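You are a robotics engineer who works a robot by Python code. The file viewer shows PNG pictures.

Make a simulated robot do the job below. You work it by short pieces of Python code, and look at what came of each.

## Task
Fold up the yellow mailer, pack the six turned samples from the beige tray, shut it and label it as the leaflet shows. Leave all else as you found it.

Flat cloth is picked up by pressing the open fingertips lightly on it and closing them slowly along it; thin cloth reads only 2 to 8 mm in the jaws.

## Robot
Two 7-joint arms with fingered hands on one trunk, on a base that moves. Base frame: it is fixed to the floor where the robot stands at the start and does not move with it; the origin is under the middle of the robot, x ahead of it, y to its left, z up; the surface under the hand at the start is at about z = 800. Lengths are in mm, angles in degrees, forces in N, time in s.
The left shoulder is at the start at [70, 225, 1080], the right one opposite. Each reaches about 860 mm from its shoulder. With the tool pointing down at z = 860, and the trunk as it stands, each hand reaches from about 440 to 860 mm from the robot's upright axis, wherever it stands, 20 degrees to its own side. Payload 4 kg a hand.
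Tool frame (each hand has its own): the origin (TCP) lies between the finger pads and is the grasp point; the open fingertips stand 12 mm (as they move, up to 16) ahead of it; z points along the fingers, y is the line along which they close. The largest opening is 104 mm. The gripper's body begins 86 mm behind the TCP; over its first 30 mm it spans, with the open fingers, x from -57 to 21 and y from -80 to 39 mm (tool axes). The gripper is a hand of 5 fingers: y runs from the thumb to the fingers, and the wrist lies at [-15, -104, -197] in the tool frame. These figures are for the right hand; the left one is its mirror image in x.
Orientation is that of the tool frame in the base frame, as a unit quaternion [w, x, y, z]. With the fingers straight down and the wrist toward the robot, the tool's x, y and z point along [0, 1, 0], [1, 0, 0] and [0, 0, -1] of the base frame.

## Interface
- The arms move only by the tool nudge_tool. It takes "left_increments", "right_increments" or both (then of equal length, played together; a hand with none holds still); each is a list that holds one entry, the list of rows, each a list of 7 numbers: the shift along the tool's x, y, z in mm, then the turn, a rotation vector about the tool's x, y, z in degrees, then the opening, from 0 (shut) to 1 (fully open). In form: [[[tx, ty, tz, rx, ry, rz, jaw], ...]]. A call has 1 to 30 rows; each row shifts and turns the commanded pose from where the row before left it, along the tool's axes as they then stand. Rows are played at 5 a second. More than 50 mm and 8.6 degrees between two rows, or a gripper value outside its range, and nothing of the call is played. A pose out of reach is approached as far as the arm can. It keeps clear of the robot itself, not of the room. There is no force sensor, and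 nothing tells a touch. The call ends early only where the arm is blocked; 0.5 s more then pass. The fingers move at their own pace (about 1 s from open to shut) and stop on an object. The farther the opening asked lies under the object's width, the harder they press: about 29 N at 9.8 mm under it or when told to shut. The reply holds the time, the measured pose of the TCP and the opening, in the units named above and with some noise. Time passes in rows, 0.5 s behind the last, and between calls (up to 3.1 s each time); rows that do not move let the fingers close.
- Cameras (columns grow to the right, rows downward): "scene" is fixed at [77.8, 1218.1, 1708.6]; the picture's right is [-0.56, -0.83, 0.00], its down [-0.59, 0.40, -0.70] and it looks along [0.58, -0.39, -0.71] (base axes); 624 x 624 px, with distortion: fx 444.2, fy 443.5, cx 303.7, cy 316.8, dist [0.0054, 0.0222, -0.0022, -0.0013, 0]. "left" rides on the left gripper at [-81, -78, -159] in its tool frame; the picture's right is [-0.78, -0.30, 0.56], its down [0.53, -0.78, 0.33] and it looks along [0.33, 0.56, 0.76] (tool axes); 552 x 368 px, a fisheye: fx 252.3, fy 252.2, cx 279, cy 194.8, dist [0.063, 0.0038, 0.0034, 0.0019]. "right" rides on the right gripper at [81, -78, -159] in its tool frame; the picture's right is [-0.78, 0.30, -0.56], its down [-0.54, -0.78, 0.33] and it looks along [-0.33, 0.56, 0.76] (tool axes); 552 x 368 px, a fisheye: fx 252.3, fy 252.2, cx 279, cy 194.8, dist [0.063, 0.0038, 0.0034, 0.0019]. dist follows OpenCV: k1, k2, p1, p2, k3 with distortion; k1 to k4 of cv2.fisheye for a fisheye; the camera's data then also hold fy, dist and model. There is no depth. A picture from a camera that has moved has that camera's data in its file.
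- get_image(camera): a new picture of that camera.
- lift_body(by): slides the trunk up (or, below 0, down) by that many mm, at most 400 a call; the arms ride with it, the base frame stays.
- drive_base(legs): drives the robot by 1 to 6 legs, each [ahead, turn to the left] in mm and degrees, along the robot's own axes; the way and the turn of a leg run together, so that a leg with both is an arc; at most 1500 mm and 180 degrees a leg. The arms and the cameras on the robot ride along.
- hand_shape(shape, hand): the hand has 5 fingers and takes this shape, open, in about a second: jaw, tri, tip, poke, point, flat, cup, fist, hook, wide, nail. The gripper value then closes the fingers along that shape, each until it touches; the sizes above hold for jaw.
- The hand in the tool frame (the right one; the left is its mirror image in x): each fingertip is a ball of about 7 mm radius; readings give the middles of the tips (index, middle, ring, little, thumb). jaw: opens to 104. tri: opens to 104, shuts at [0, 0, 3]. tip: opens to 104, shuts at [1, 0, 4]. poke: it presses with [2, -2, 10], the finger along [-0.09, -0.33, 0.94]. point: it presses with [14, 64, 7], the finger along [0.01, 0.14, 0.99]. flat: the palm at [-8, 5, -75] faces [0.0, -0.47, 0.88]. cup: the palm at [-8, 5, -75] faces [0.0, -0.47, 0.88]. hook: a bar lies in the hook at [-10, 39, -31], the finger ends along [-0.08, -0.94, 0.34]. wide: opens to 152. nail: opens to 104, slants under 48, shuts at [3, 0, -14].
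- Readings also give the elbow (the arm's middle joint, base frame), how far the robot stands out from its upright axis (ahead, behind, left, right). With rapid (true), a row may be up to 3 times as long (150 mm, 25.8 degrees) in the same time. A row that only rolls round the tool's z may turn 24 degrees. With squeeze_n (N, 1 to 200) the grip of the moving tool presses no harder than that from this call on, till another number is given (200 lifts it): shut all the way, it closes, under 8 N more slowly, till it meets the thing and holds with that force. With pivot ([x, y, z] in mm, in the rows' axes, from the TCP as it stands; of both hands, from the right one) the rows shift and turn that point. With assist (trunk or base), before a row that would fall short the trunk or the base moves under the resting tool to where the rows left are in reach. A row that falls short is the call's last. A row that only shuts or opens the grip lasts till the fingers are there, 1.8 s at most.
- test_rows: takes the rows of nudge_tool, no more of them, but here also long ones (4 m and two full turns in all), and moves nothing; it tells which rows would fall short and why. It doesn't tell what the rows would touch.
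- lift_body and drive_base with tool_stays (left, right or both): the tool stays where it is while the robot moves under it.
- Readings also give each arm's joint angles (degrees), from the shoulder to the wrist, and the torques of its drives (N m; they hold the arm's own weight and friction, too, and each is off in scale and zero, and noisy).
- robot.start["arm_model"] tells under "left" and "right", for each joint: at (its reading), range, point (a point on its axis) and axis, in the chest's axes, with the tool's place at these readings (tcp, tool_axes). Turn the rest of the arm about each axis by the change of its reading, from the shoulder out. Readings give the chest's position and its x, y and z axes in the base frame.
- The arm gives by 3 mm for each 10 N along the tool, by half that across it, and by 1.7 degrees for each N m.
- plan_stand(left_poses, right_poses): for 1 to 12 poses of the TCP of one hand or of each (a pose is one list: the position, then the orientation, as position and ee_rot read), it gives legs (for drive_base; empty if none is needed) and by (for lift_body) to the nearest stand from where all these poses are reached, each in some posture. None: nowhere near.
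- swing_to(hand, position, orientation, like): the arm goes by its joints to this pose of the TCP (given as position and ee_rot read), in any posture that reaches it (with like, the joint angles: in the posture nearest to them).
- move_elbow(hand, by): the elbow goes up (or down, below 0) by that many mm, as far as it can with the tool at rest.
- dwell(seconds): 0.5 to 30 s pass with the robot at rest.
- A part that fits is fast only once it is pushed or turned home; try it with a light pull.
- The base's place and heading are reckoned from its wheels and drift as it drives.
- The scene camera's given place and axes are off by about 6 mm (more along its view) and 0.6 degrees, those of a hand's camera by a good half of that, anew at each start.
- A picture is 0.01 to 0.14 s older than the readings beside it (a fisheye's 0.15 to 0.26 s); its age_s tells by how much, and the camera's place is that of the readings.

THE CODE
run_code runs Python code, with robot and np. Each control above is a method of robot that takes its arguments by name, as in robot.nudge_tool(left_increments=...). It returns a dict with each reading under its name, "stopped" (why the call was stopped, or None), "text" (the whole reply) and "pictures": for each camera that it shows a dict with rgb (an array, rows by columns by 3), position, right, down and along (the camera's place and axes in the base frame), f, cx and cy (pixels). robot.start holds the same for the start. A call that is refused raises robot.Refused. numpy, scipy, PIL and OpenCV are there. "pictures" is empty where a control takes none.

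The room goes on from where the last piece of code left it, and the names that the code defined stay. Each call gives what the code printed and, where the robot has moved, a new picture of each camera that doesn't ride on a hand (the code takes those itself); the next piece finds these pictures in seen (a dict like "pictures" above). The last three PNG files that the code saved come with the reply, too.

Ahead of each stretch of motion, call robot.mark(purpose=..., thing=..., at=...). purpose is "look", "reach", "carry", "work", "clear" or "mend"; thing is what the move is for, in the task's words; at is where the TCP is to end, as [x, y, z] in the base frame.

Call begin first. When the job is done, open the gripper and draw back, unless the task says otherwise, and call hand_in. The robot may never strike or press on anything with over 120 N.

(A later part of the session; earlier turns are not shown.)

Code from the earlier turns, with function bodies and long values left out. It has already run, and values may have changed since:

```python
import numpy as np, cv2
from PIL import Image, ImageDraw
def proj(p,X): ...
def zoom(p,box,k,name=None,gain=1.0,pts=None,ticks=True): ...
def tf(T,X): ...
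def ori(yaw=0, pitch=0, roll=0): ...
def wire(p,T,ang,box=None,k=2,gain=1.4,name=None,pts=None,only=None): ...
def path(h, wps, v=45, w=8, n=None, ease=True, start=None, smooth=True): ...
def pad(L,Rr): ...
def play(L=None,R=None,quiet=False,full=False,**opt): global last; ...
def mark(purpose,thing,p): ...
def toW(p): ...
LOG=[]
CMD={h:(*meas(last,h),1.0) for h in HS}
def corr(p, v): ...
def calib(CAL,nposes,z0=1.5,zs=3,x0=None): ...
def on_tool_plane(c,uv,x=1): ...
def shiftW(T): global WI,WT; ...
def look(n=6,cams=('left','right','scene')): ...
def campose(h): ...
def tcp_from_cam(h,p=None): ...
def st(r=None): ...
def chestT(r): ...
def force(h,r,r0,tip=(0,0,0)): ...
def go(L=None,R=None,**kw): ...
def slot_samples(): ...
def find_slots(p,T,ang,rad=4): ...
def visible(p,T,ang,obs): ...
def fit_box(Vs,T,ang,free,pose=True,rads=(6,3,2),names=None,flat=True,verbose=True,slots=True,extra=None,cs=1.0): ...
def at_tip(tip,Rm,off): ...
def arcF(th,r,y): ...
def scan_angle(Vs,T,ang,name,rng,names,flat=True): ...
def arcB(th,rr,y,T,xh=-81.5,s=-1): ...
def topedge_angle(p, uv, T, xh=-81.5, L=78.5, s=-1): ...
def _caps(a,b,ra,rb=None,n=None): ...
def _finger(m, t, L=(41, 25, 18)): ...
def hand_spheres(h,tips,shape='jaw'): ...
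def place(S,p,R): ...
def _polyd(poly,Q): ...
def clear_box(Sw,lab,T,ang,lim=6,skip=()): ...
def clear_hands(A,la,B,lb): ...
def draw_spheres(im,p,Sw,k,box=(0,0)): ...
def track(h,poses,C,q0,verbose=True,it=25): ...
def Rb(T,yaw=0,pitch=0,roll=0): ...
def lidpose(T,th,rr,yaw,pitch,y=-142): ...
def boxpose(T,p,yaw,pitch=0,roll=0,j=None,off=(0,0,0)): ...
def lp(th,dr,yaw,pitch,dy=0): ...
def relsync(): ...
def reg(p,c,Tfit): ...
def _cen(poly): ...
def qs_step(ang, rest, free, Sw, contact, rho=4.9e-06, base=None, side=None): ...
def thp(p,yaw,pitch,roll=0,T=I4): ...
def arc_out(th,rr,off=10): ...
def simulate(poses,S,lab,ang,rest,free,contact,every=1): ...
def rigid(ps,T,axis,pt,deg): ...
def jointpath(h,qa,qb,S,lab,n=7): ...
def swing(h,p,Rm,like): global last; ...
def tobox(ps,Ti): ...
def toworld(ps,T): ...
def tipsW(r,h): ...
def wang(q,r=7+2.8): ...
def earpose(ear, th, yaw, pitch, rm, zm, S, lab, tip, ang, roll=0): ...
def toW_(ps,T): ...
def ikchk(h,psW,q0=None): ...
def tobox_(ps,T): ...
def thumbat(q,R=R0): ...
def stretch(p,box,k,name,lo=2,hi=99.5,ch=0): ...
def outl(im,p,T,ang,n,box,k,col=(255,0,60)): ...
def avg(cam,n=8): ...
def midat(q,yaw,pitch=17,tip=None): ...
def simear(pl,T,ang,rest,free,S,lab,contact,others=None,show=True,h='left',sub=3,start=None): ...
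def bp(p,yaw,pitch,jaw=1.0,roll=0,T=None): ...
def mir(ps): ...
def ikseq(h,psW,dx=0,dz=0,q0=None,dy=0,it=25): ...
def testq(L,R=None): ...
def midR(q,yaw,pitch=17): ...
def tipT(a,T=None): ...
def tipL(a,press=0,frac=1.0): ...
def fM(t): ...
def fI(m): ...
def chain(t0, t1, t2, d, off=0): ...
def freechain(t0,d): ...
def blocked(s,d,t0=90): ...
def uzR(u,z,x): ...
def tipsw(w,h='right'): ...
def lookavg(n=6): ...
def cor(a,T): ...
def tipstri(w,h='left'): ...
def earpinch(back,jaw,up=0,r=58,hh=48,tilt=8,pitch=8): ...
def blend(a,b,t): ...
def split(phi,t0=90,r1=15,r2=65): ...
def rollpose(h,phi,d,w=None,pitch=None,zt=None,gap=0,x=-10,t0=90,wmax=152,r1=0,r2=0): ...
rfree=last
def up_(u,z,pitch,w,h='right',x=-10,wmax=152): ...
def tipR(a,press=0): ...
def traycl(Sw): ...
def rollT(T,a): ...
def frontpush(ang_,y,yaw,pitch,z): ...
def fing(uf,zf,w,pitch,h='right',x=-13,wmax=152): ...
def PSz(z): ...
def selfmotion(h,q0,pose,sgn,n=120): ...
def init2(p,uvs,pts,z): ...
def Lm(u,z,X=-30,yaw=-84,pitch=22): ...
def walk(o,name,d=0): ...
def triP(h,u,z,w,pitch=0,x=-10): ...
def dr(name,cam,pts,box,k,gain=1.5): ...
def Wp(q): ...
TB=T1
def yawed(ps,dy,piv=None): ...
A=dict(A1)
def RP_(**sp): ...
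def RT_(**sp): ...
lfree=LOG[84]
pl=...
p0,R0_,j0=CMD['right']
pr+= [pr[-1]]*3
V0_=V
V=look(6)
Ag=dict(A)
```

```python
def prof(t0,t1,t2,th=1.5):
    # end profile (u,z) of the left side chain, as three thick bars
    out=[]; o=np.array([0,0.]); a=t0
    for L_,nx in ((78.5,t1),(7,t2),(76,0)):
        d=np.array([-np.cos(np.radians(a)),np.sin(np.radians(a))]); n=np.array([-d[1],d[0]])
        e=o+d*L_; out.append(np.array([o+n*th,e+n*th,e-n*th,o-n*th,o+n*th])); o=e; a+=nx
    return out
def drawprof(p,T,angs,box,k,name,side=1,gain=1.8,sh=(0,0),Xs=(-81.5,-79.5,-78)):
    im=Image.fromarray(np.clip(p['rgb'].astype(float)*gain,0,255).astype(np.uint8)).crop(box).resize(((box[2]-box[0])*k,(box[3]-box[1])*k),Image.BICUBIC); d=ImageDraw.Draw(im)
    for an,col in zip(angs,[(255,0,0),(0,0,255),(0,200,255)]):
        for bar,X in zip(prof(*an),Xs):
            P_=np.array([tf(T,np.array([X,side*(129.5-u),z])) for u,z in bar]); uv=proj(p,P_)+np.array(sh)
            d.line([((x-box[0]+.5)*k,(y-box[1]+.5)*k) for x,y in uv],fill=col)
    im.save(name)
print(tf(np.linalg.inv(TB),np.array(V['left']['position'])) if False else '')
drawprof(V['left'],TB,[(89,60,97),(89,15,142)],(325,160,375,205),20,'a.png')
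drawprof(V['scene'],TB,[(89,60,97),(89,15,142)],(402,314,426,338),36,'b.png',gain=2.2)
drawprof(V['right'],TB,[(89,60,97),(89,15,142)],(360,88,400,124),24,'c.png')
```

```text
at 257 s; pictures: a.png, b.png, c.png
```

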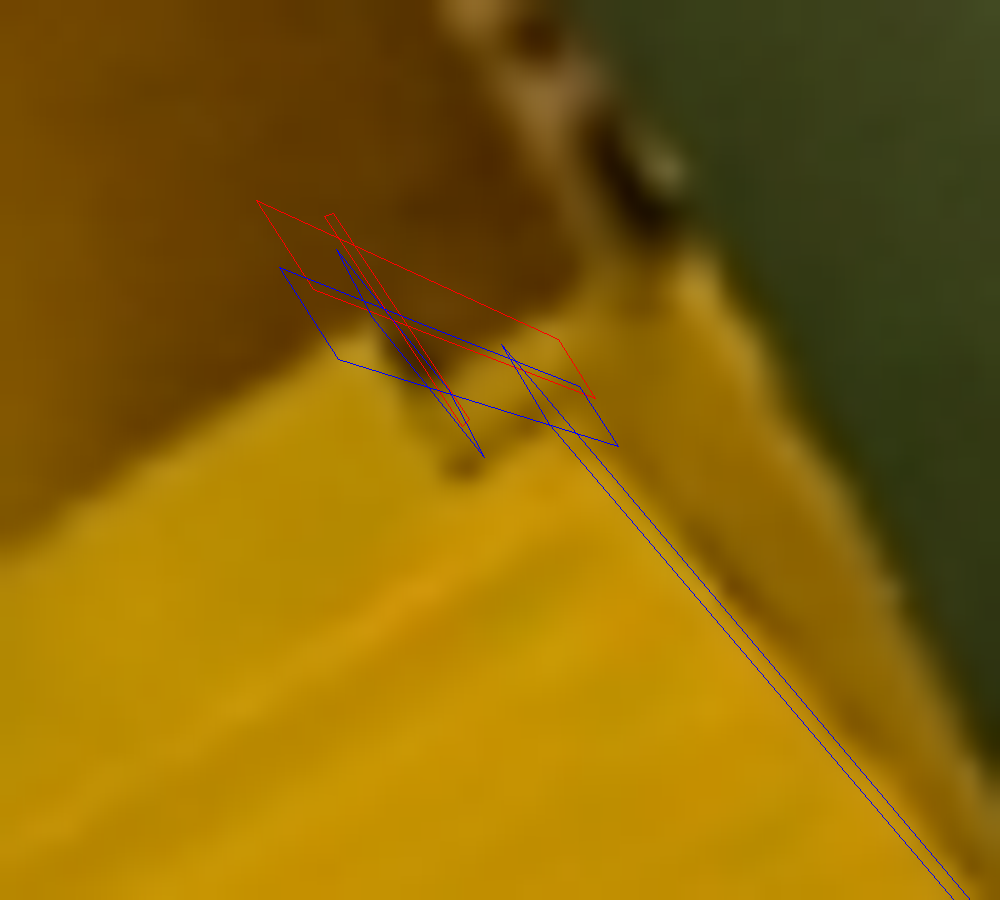

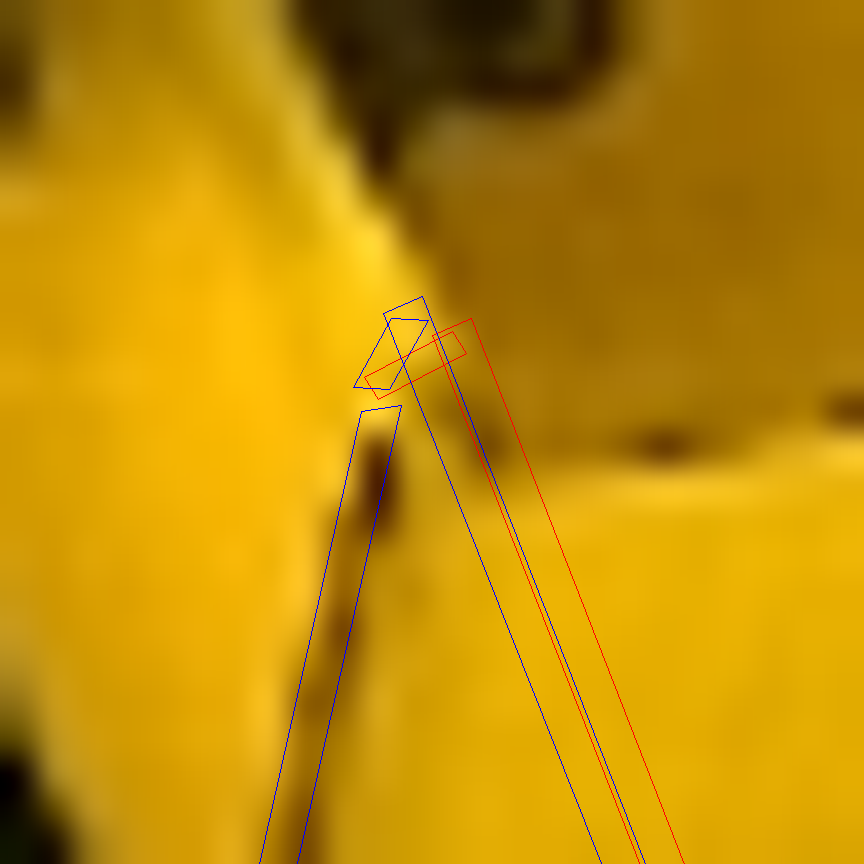

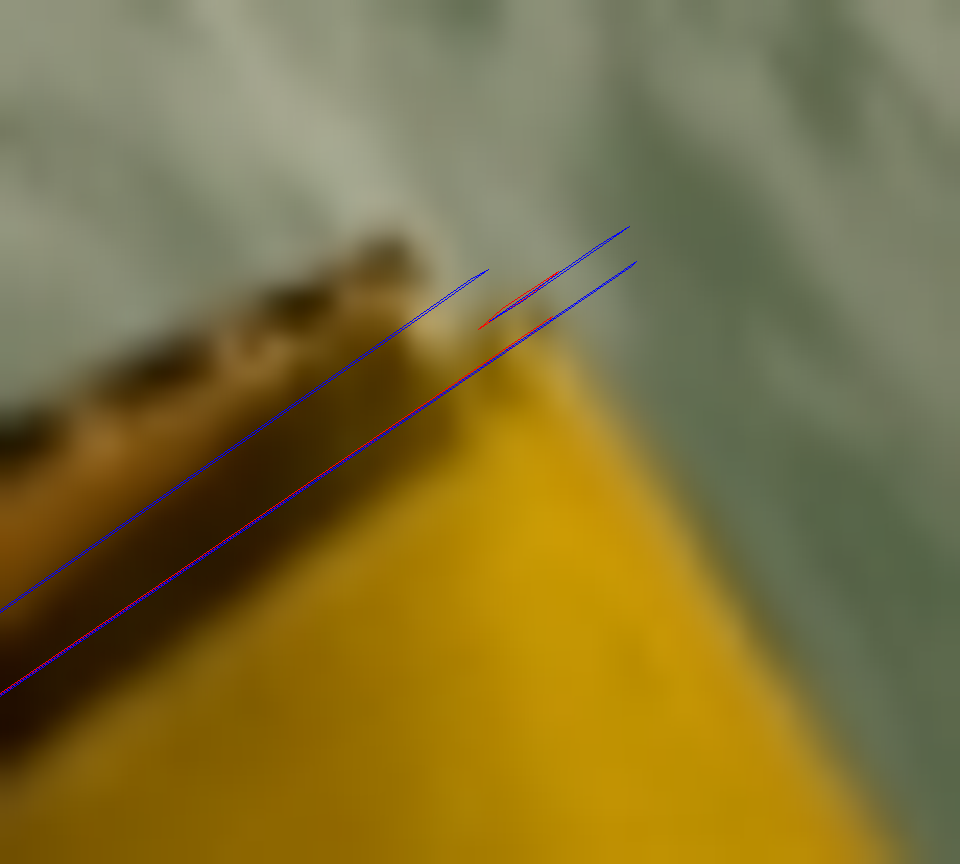

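```python
pl=[triP('left',u,z,w,pt,x=-14) for u,z,w,pt in [(3.5,51,32,3),(4,53,55,8),(4.5,53,72,13),(6,49,72,14),(9,44,72,14),(12,39,72,14),(14,34,72,14)]]
if testq(pl):
    mark('mend','left inner wall of the yellow mailer',pl[-1][0])
    r=play(pl,None)
    print(r['left_fingertips'],force('left',r,lfree),force('right',r,rfree))
    V=look(6)
    Ag=dict(A); Ag.update(sideL=90,stripL=85,inL=70)
    wire(V['scene'],TB,Ag,(370,260,460,360),10,name='a.png',only=['sideL','stripL','inL','front','back','lid'])
    wire(V['right'],TB,Ag,(300,80,470,250),6,name='b.png',gain=1.8,only=['sideL','stripL','inL','front'])
    wire(V['left'],TB,Ag,(200,110,420,330),5,name='c.png',only=['sideL','stripL','inL','front'],gain=1.8)
```

```text
OK
t=258.7 stopped=None
 l p=[62.1 48.1 47.2] dev=[ 0.5  0.5 11.7] ypr=[-116.8   14.     1.5] dang=1.5 w=70.8 el=[-138.  311.  170.] q=[ 58.  19. -46.  62.  99. -94. -82.]
 r p=[-28.1 -78.6  14.5] dev=[-2.5  2.   6. ] ypr=[89.1  0.3 -0.4] dang=0.4 w=63.0 el=[-215. -410.  139.] q=[ 45.  35. -52. 104.  80. -75. -38.]
[[-7.8, 42.6, 4.3], [8.0, 44.1, 3.8], [25.6, -5.0, -58.4], [35.8, -8.5, -61.7], [0.0, -43.6, 2.2]] [ 3.4  6.3 14.3] [-2.1 -1.4  8.9]
at 259 s; pictures: scene, a.png, b.png, c.png
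```

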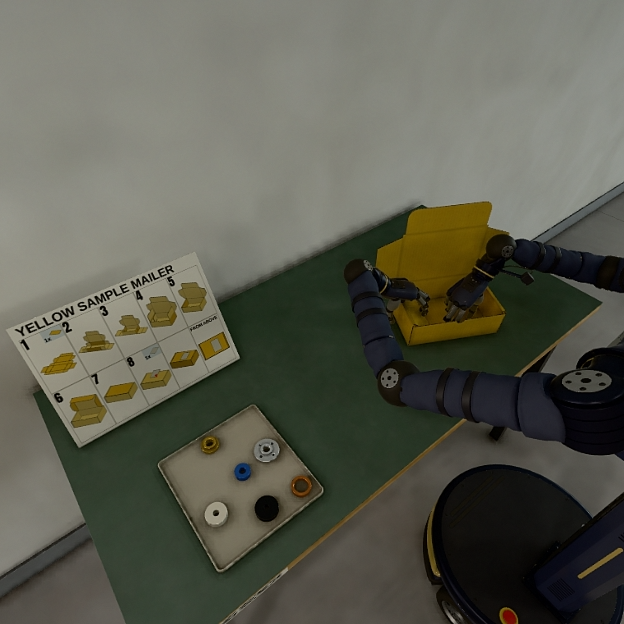

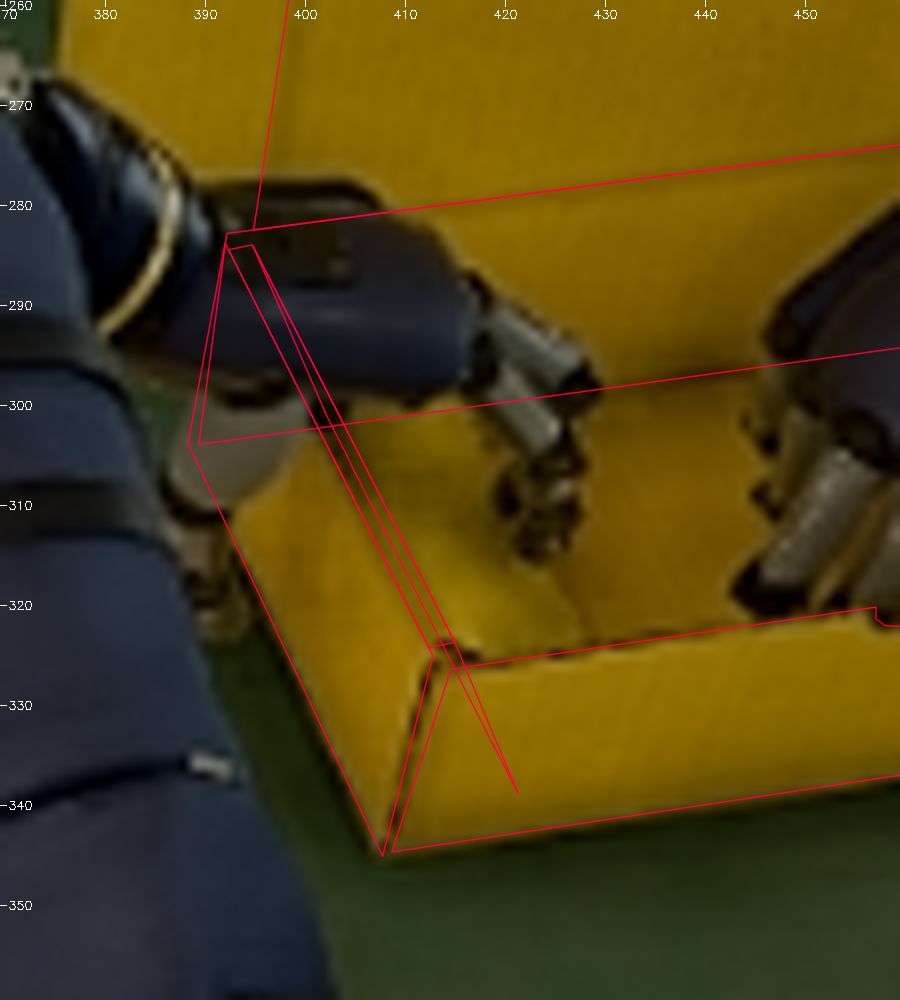

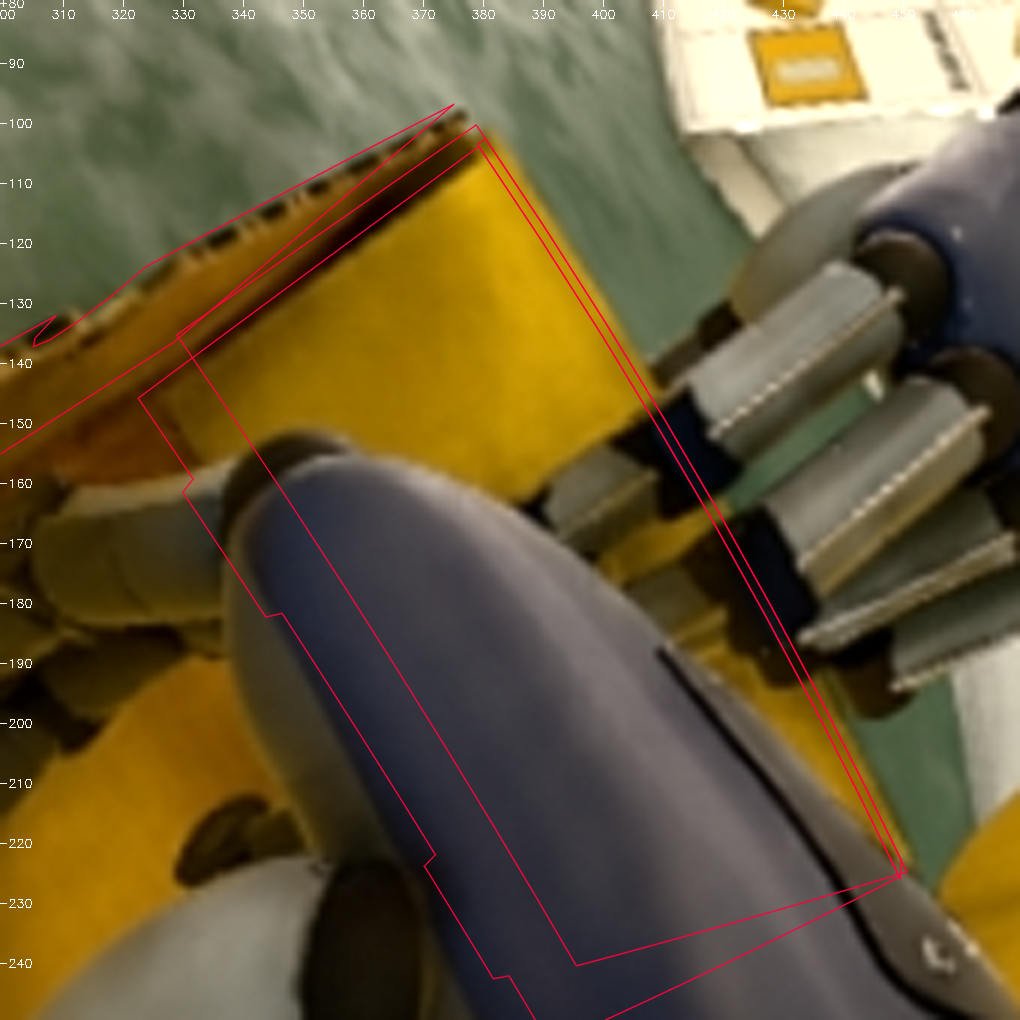

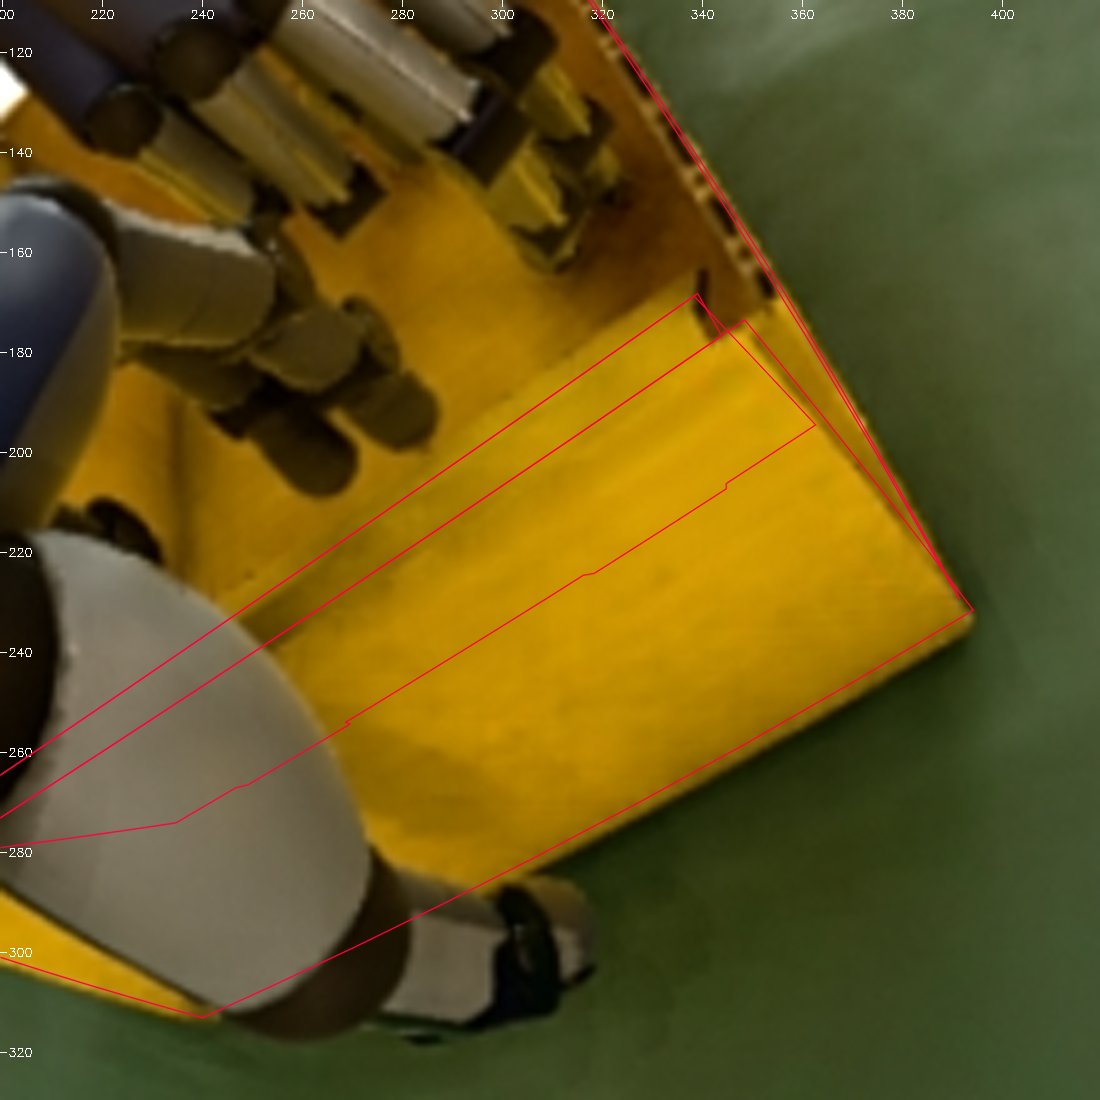

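```python
pl=[triP('left',u,z,w,pt,x=-14) for u,z,w,pt in [(16,44,68,11),(20,50,60,6),(21,49.5,48,2.5),(17,49,36,1),(12,49,25,0.5),(8,49,15,0),(4.5,49,7,0),(2.5,49,0,0),(2,49,0,0),(2,49,0,0)]]
if testq(pl):
    mark('work','left inner wall of the yellow mailer',pl[-1][0])
    r=play(pl,None)
    print(r['left_fingertips'],force('left',r,lfree),force('right',r,rfree))
    V=look(6)
    Ag=dict(A); Ag.update(sideL=90,stripL=80,inL=100)
    wire(V['scene'],TB,Ag,(370,260,460,360),10,name='a.png',only=['sideL','stripL','inL','front','back','lid'])
    wire(V['right'],TB,Ag,(300,80,470,250),6,name='b.png',gain=1.8,only=['sideL','stripL','inL','front'])
    wire(V['left'],TB,Ag,(200,110,420,330),5,name='c.png',only=['sideL','stripL','front'],gain=1.8)
```

```text
OK
t=261.3 stopped=None
 l p=[66.3 57.2 50.1] dev=[-0.8 -1.2 -0.4] ypr=[-117.1    0.3   -0.2] dang=0.3 w=17.4 el=[-127.  309.  187.] q=[ 62.  19. -52.  68.  91. -95. -75.]
 r p=[-24.2 -80.3  15.1] dev=[1.4 0.3 6.6] ypr=[89.1  0.4 -0.4] dang=0.4 w=63.5 el=[-215. -410.  139.] q=[ 46.  35. -52. 104.  80. -75. -38.]
[[-8.2, 16.6, 3.8], [9.3, 17.9, 3.1], [25.1, -5.3, -64.3], [37.0, -6.1, -69.4], [-1.1, -11.2, 1.8]] [-2.4 -2.5 -8.4] [-1.5 -2.  10.9]
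at 261 s; pictures: scene, a.png, b.png, c.png
```

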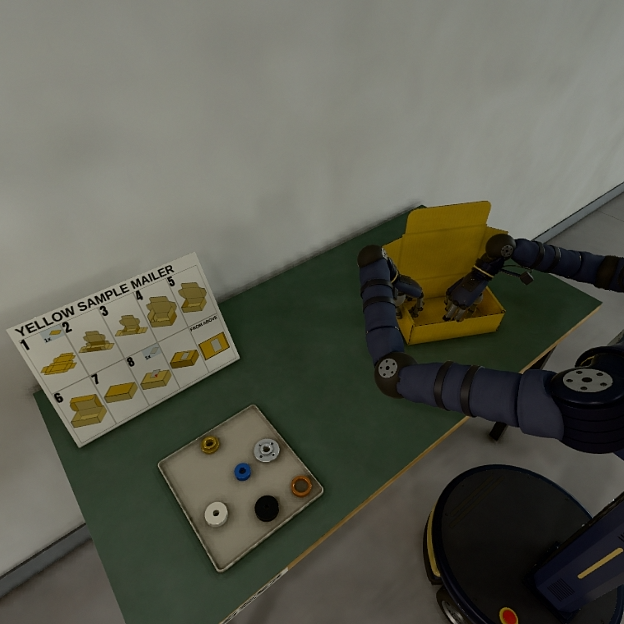

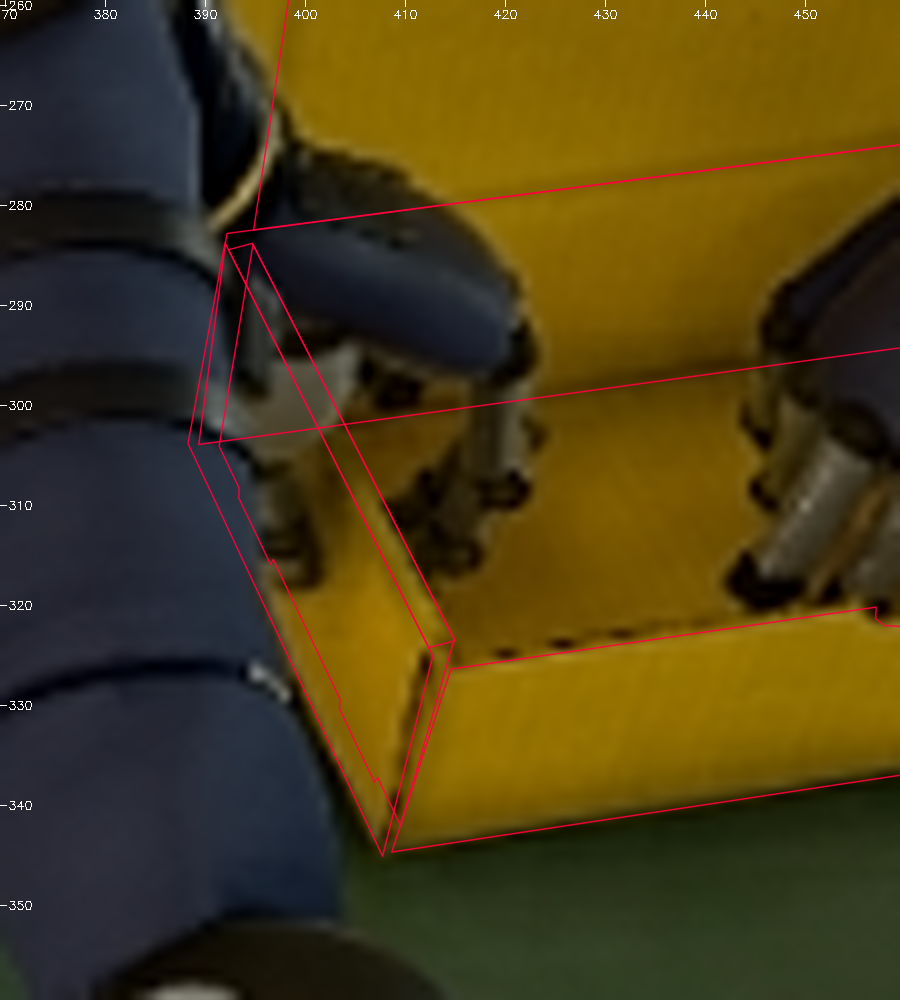

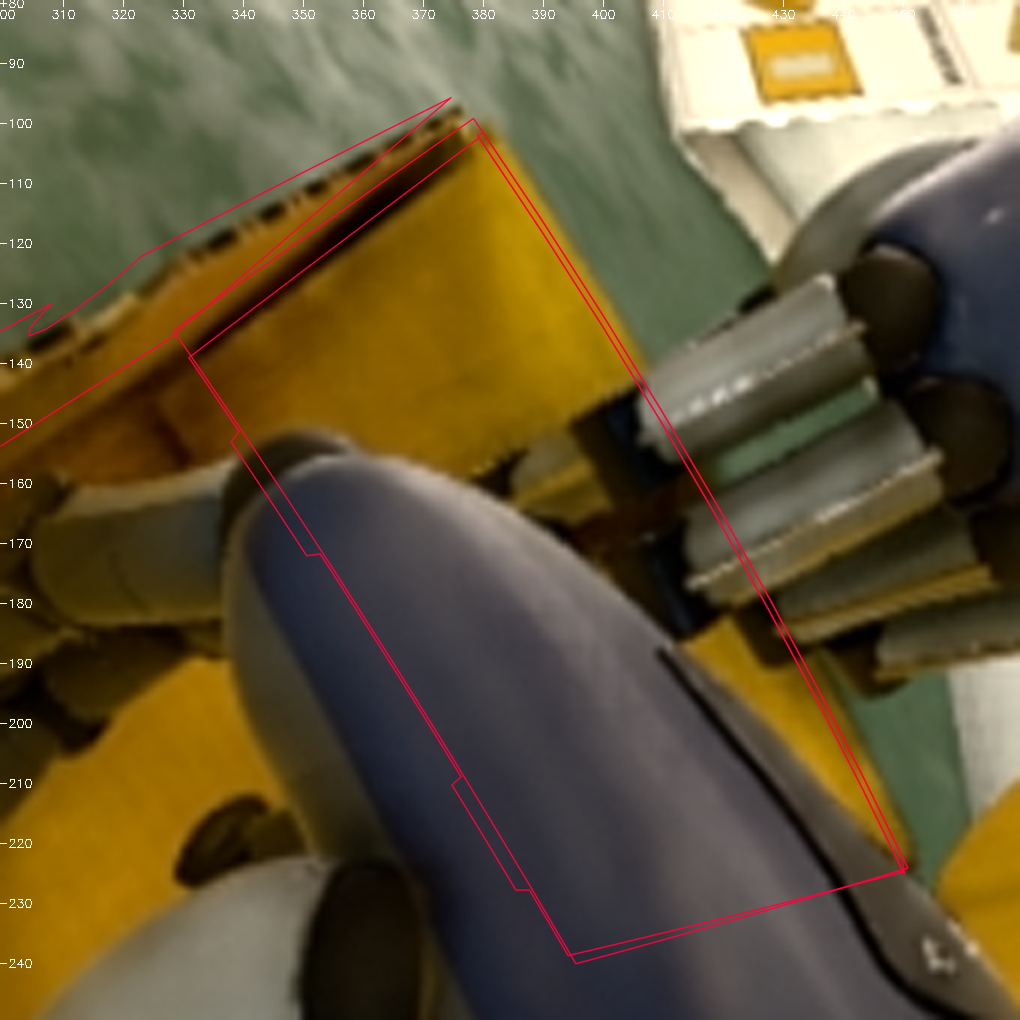

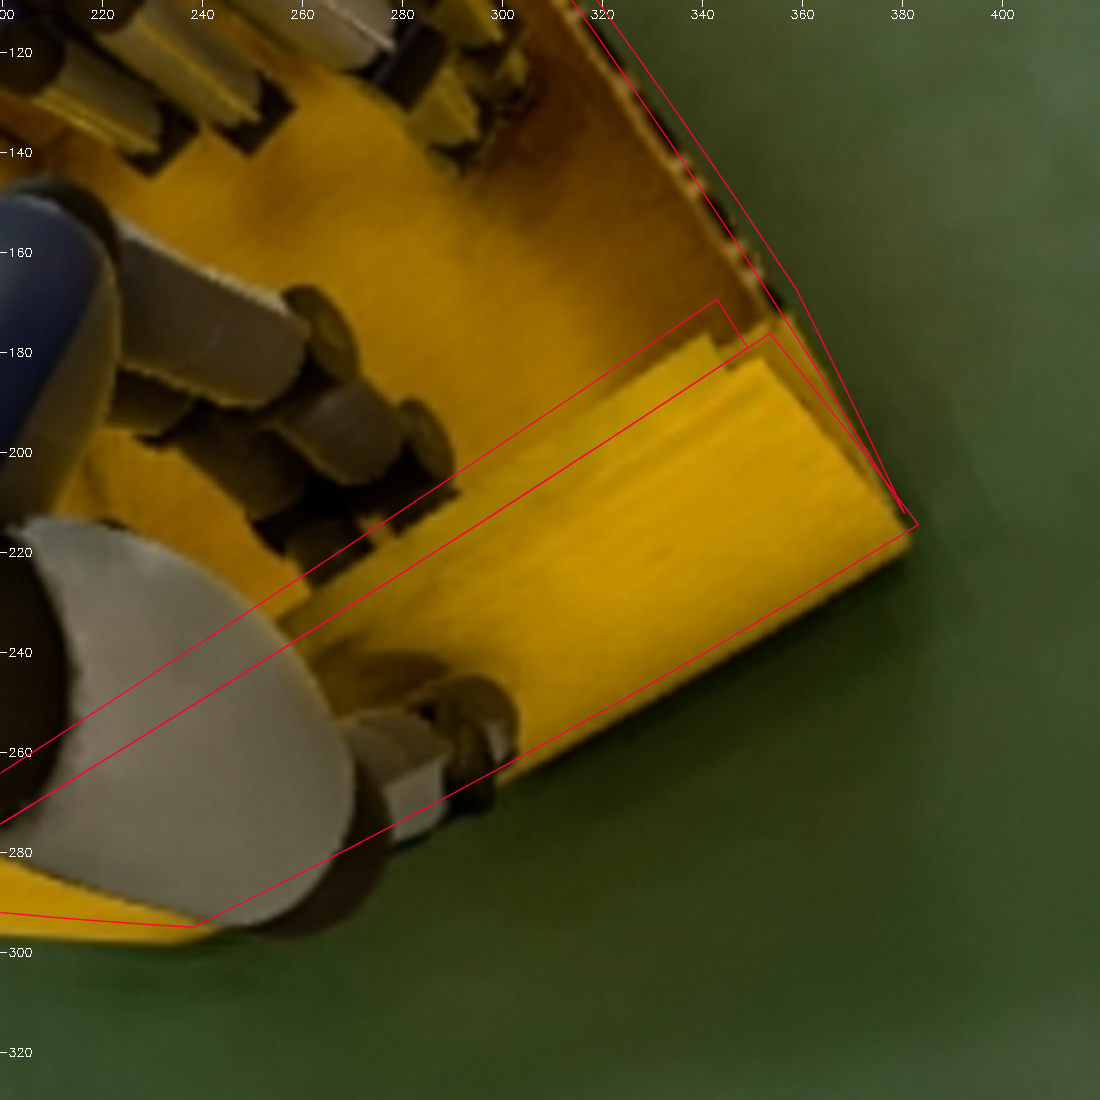

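```python
pl=[triP('left',u,z,w,pt,x=-12) for u,z,w,pt in [(2,49.5,0,4),(1.5,50,0,8),(1,50.5,0,12),(1,50.5,0,14),(1,50.5,0,14)]]
if testq(pl):
    r=play(pl,None)
    print(r['left_fingertips'],force('left',r,lfree),force('right',r,rfree))
    V=look(6)
    wire(V['scene'],TB,Ag,(370,260,460,360),10,name='a.png',only=['sideL','stripL','inL','front','back','lid'])
    wire(V['right'],TB,Ag,(300,80,470,250),6,name='b.png',gain=1.8,only=['sideL','stripL','inL','front'])
    wire(V['left'],TB,Ag,(200,110,420,330),5,name='c.png',only=['sideL','stripL','front'],gain=1.8)
```

```text
OK
t=262.6 stopped=None
 l p=[69.1 57.9 51.5] dev=[-0.3 -0.5 -0.5] ypr=[-117.3   13.5   -0.2] dang=0.6 w=17.0 el=[-128.  310.  177.] q=[ 60.  18. -46.  60.  99. -97. -83.]
 r p=[-23.7 -80.   15.4] dev=[1.9 0.6 6.9] ypr=[89.1  0.6 -0.4] dang=0.5 w=63.5 el=[-215. -410.  139.] q=[ 45.  35. -51. 104.  80. -75. -38.]
[[-7.8, 16.7, 4.0], [11.5, 16.9, 2.9], [25.3, -4.9, -66.3], [36.8, -6.1, -69.4], [-0.5, -9.6, 1.1]] [-0.4  0.8 -9.4] [-0.6 -1.4 11.4]
at 265 s; pictures: scene, a.png, b.png, c.png
```

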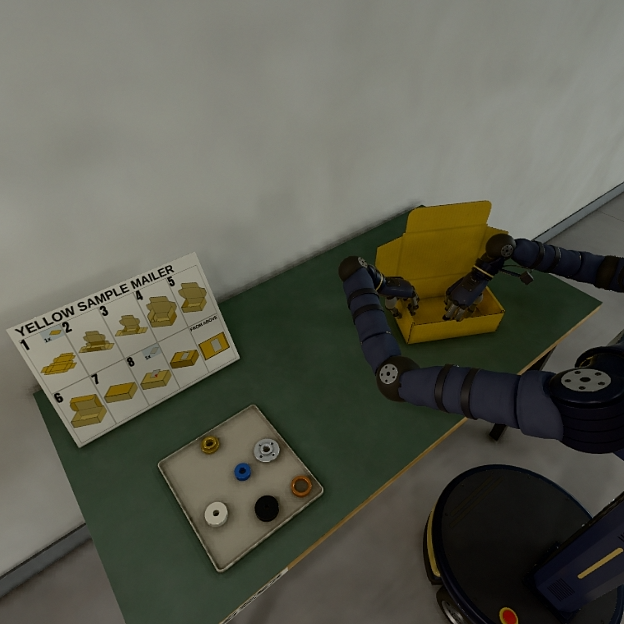

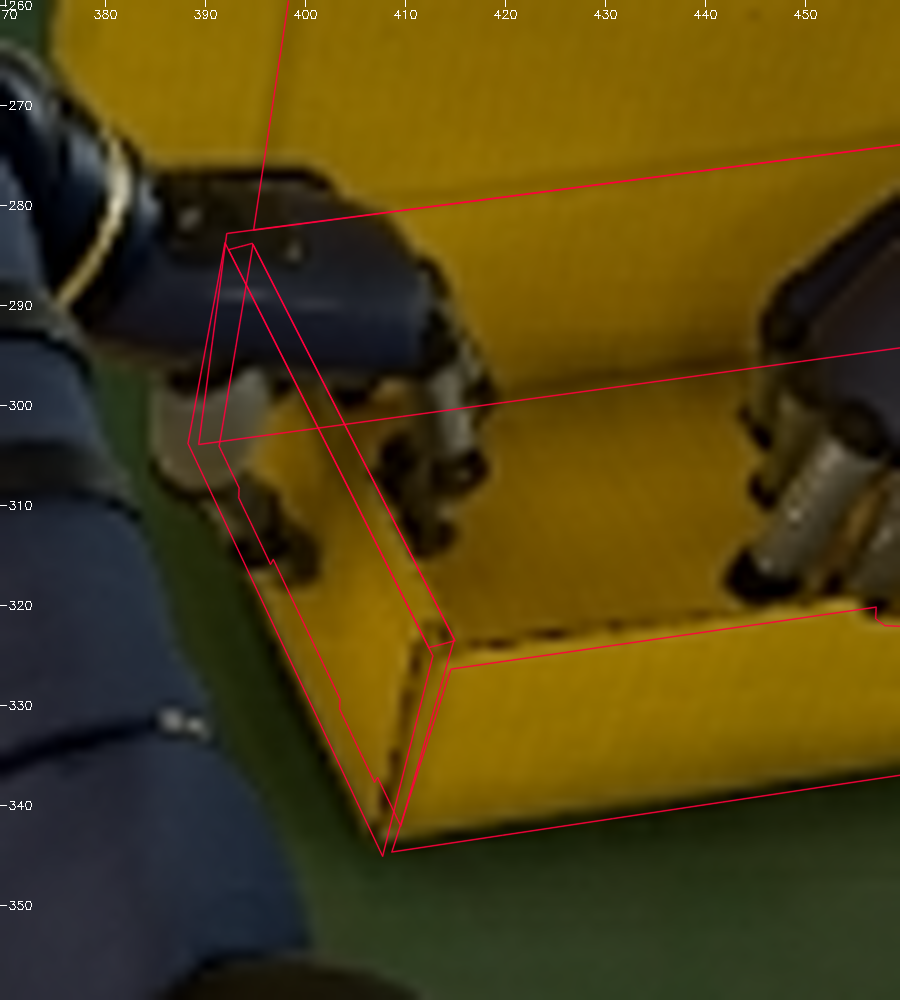

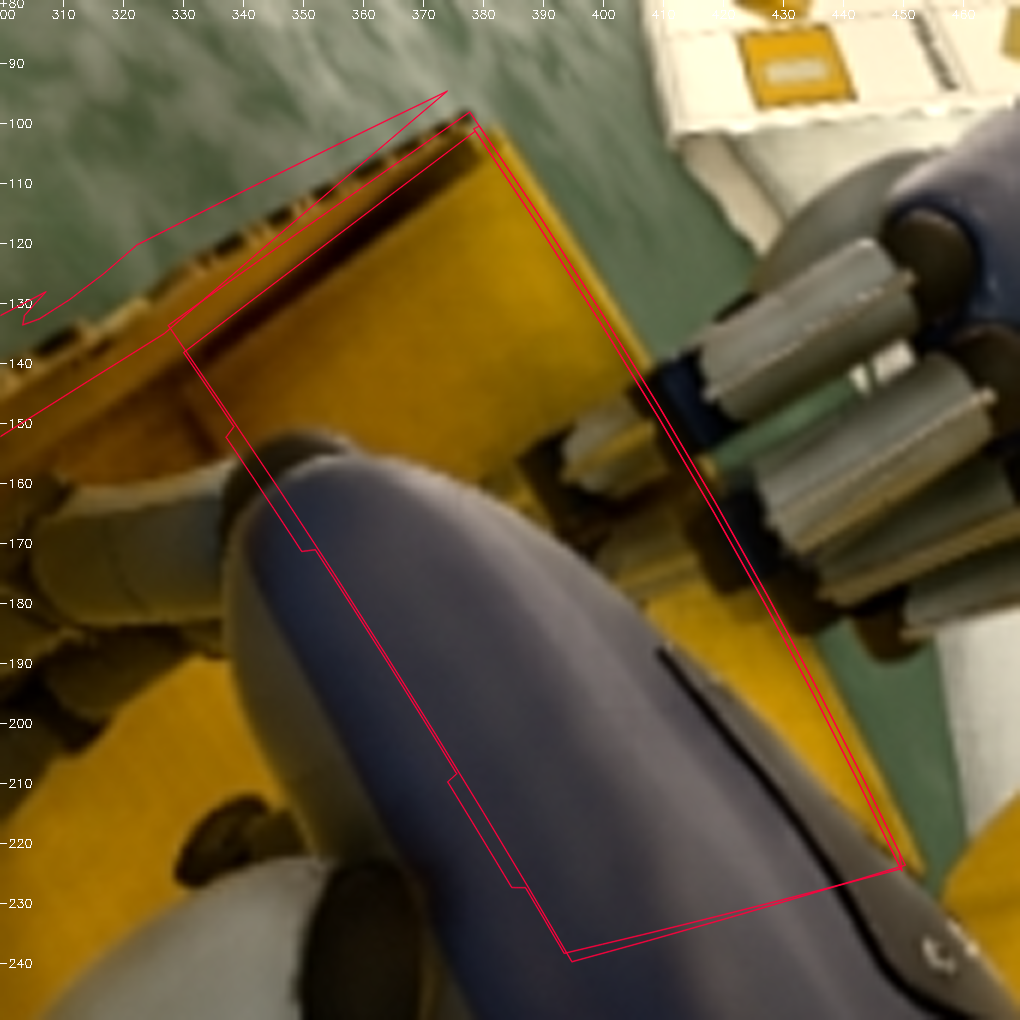

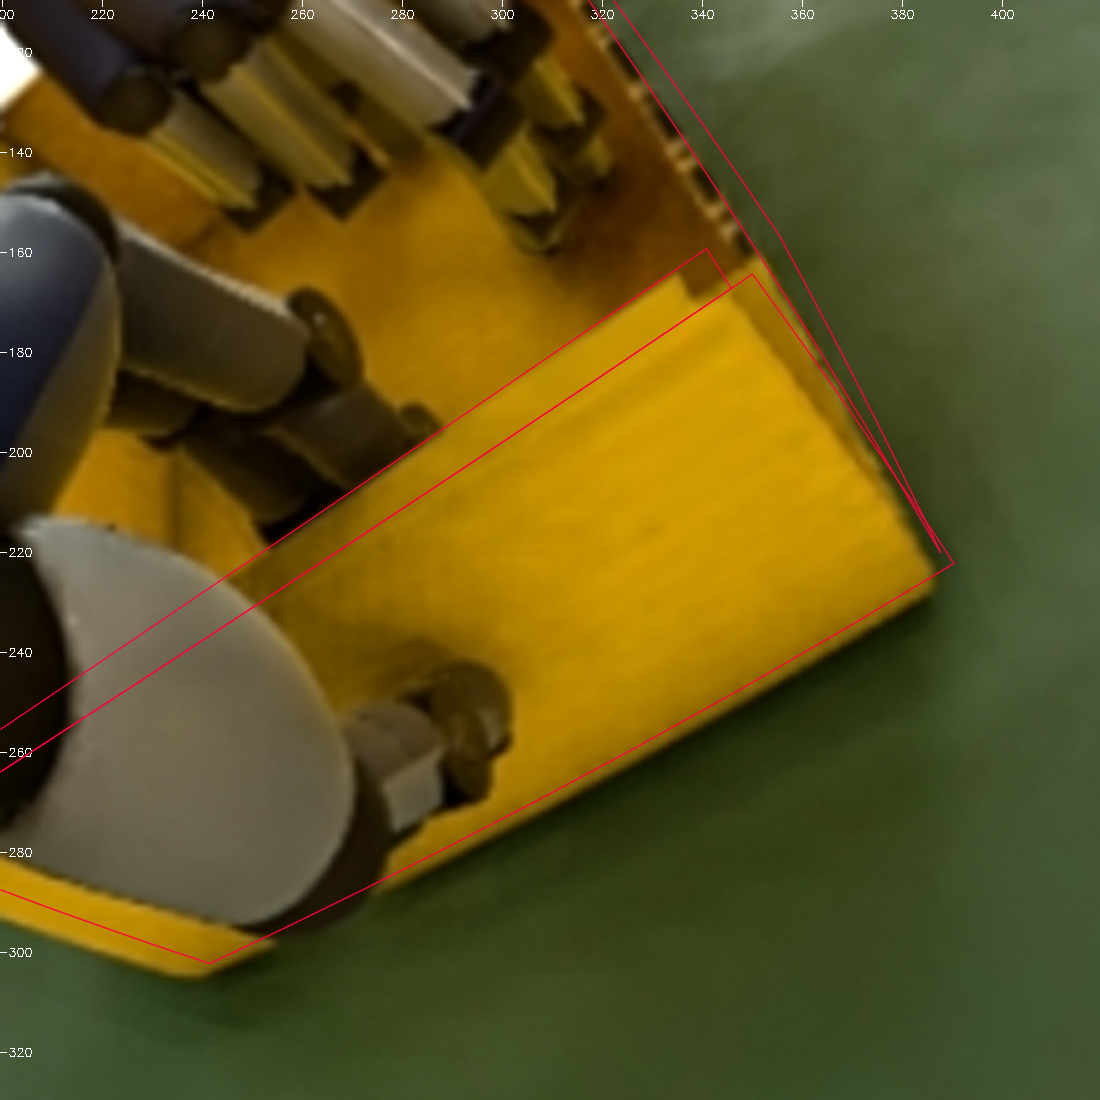

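```python
pl=[triP('left',u,z,w,pt,x=-11) for u,z,w,pt in [(0.5,48,0,14),(0,46.5,0,14),(0,46.5,0,14),(0,46.5,0,14)]]
if testq(pl):
    r=play(pl,None,squeeze_n=45)
    print(r['left_fingertips'],force('left',r,lfree),force('right',r,rfree)); print(r['text'][:400])
    V=look(6)
    wire(V['scene'],TB,Ag,(370,260,460,360),10,name='a.png',only=['sideL','stripL','inL','front','back','lid'])
    wire(V['right'],TB,Ag,(300,80,470,250),6,name='b.png',gain=1.8,only=['sideL','stripL','inL','front'])
    wire(V['left'],TB,Ag,(200,110,420,330),5,name='c.png',only=['sideL','stripL','front'],gain=1.8)
```

```text
OK
t=266.5 stopped=None
 l p=[69.9 58.6 49.9] dev=[-0.8 -0.2  1.9] ypr=[-117.2   13.9    0.4] dang=0.4 w=16.4 el=[-129.  304.  179.] q=[ 59.  18. -46.  59.  99. -97. -84.]
 r p=[-24.7 -78.9  14.7] dev=[0.9 1.8 6.2] ypr=[89.   0.6 -0.6] dang=0.6 w=63.3 el=[-216. -410.  140.] q=[ 46.  35. -52. 104.  80. -75. -38.]
[[-7.4, 13.6, 2.5], [11.8, 13.9, 2.3], [25.3, -4.9, -66.3], [36.0, -6.6, -71.2], [-0.5, -9.6, 1.1]] [-1.7  1.9 -5.3] [-0.4 -1.9 11.3]
clock: 266.5
left_position: [642.3, 525.5, 849.9]
left_ee_rot: [0.119, 0.973, -0.198, -0.021]
left_gripper_width: 16.4
left_shape: tri
left_fingertips: [[-7.4, 13.6, 2.5], [11.8, 13.9, 2.3], [25.3, -4.9, -66.3], [36.0, -6.6, -71.2], [-0.5, -9.6, 1.1]]
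left_joint angles: [59.4, 18.2, -45.9, 58.7, 99.0, -96.8, -83.5]
left_joint torques: [21.07, 1.73, 6.0, 4.65, 0.84, 0.69, 0.14]
left_elbow: [426.1,
at 267 s; pictures: scene, a.png, b.png, c.png
```

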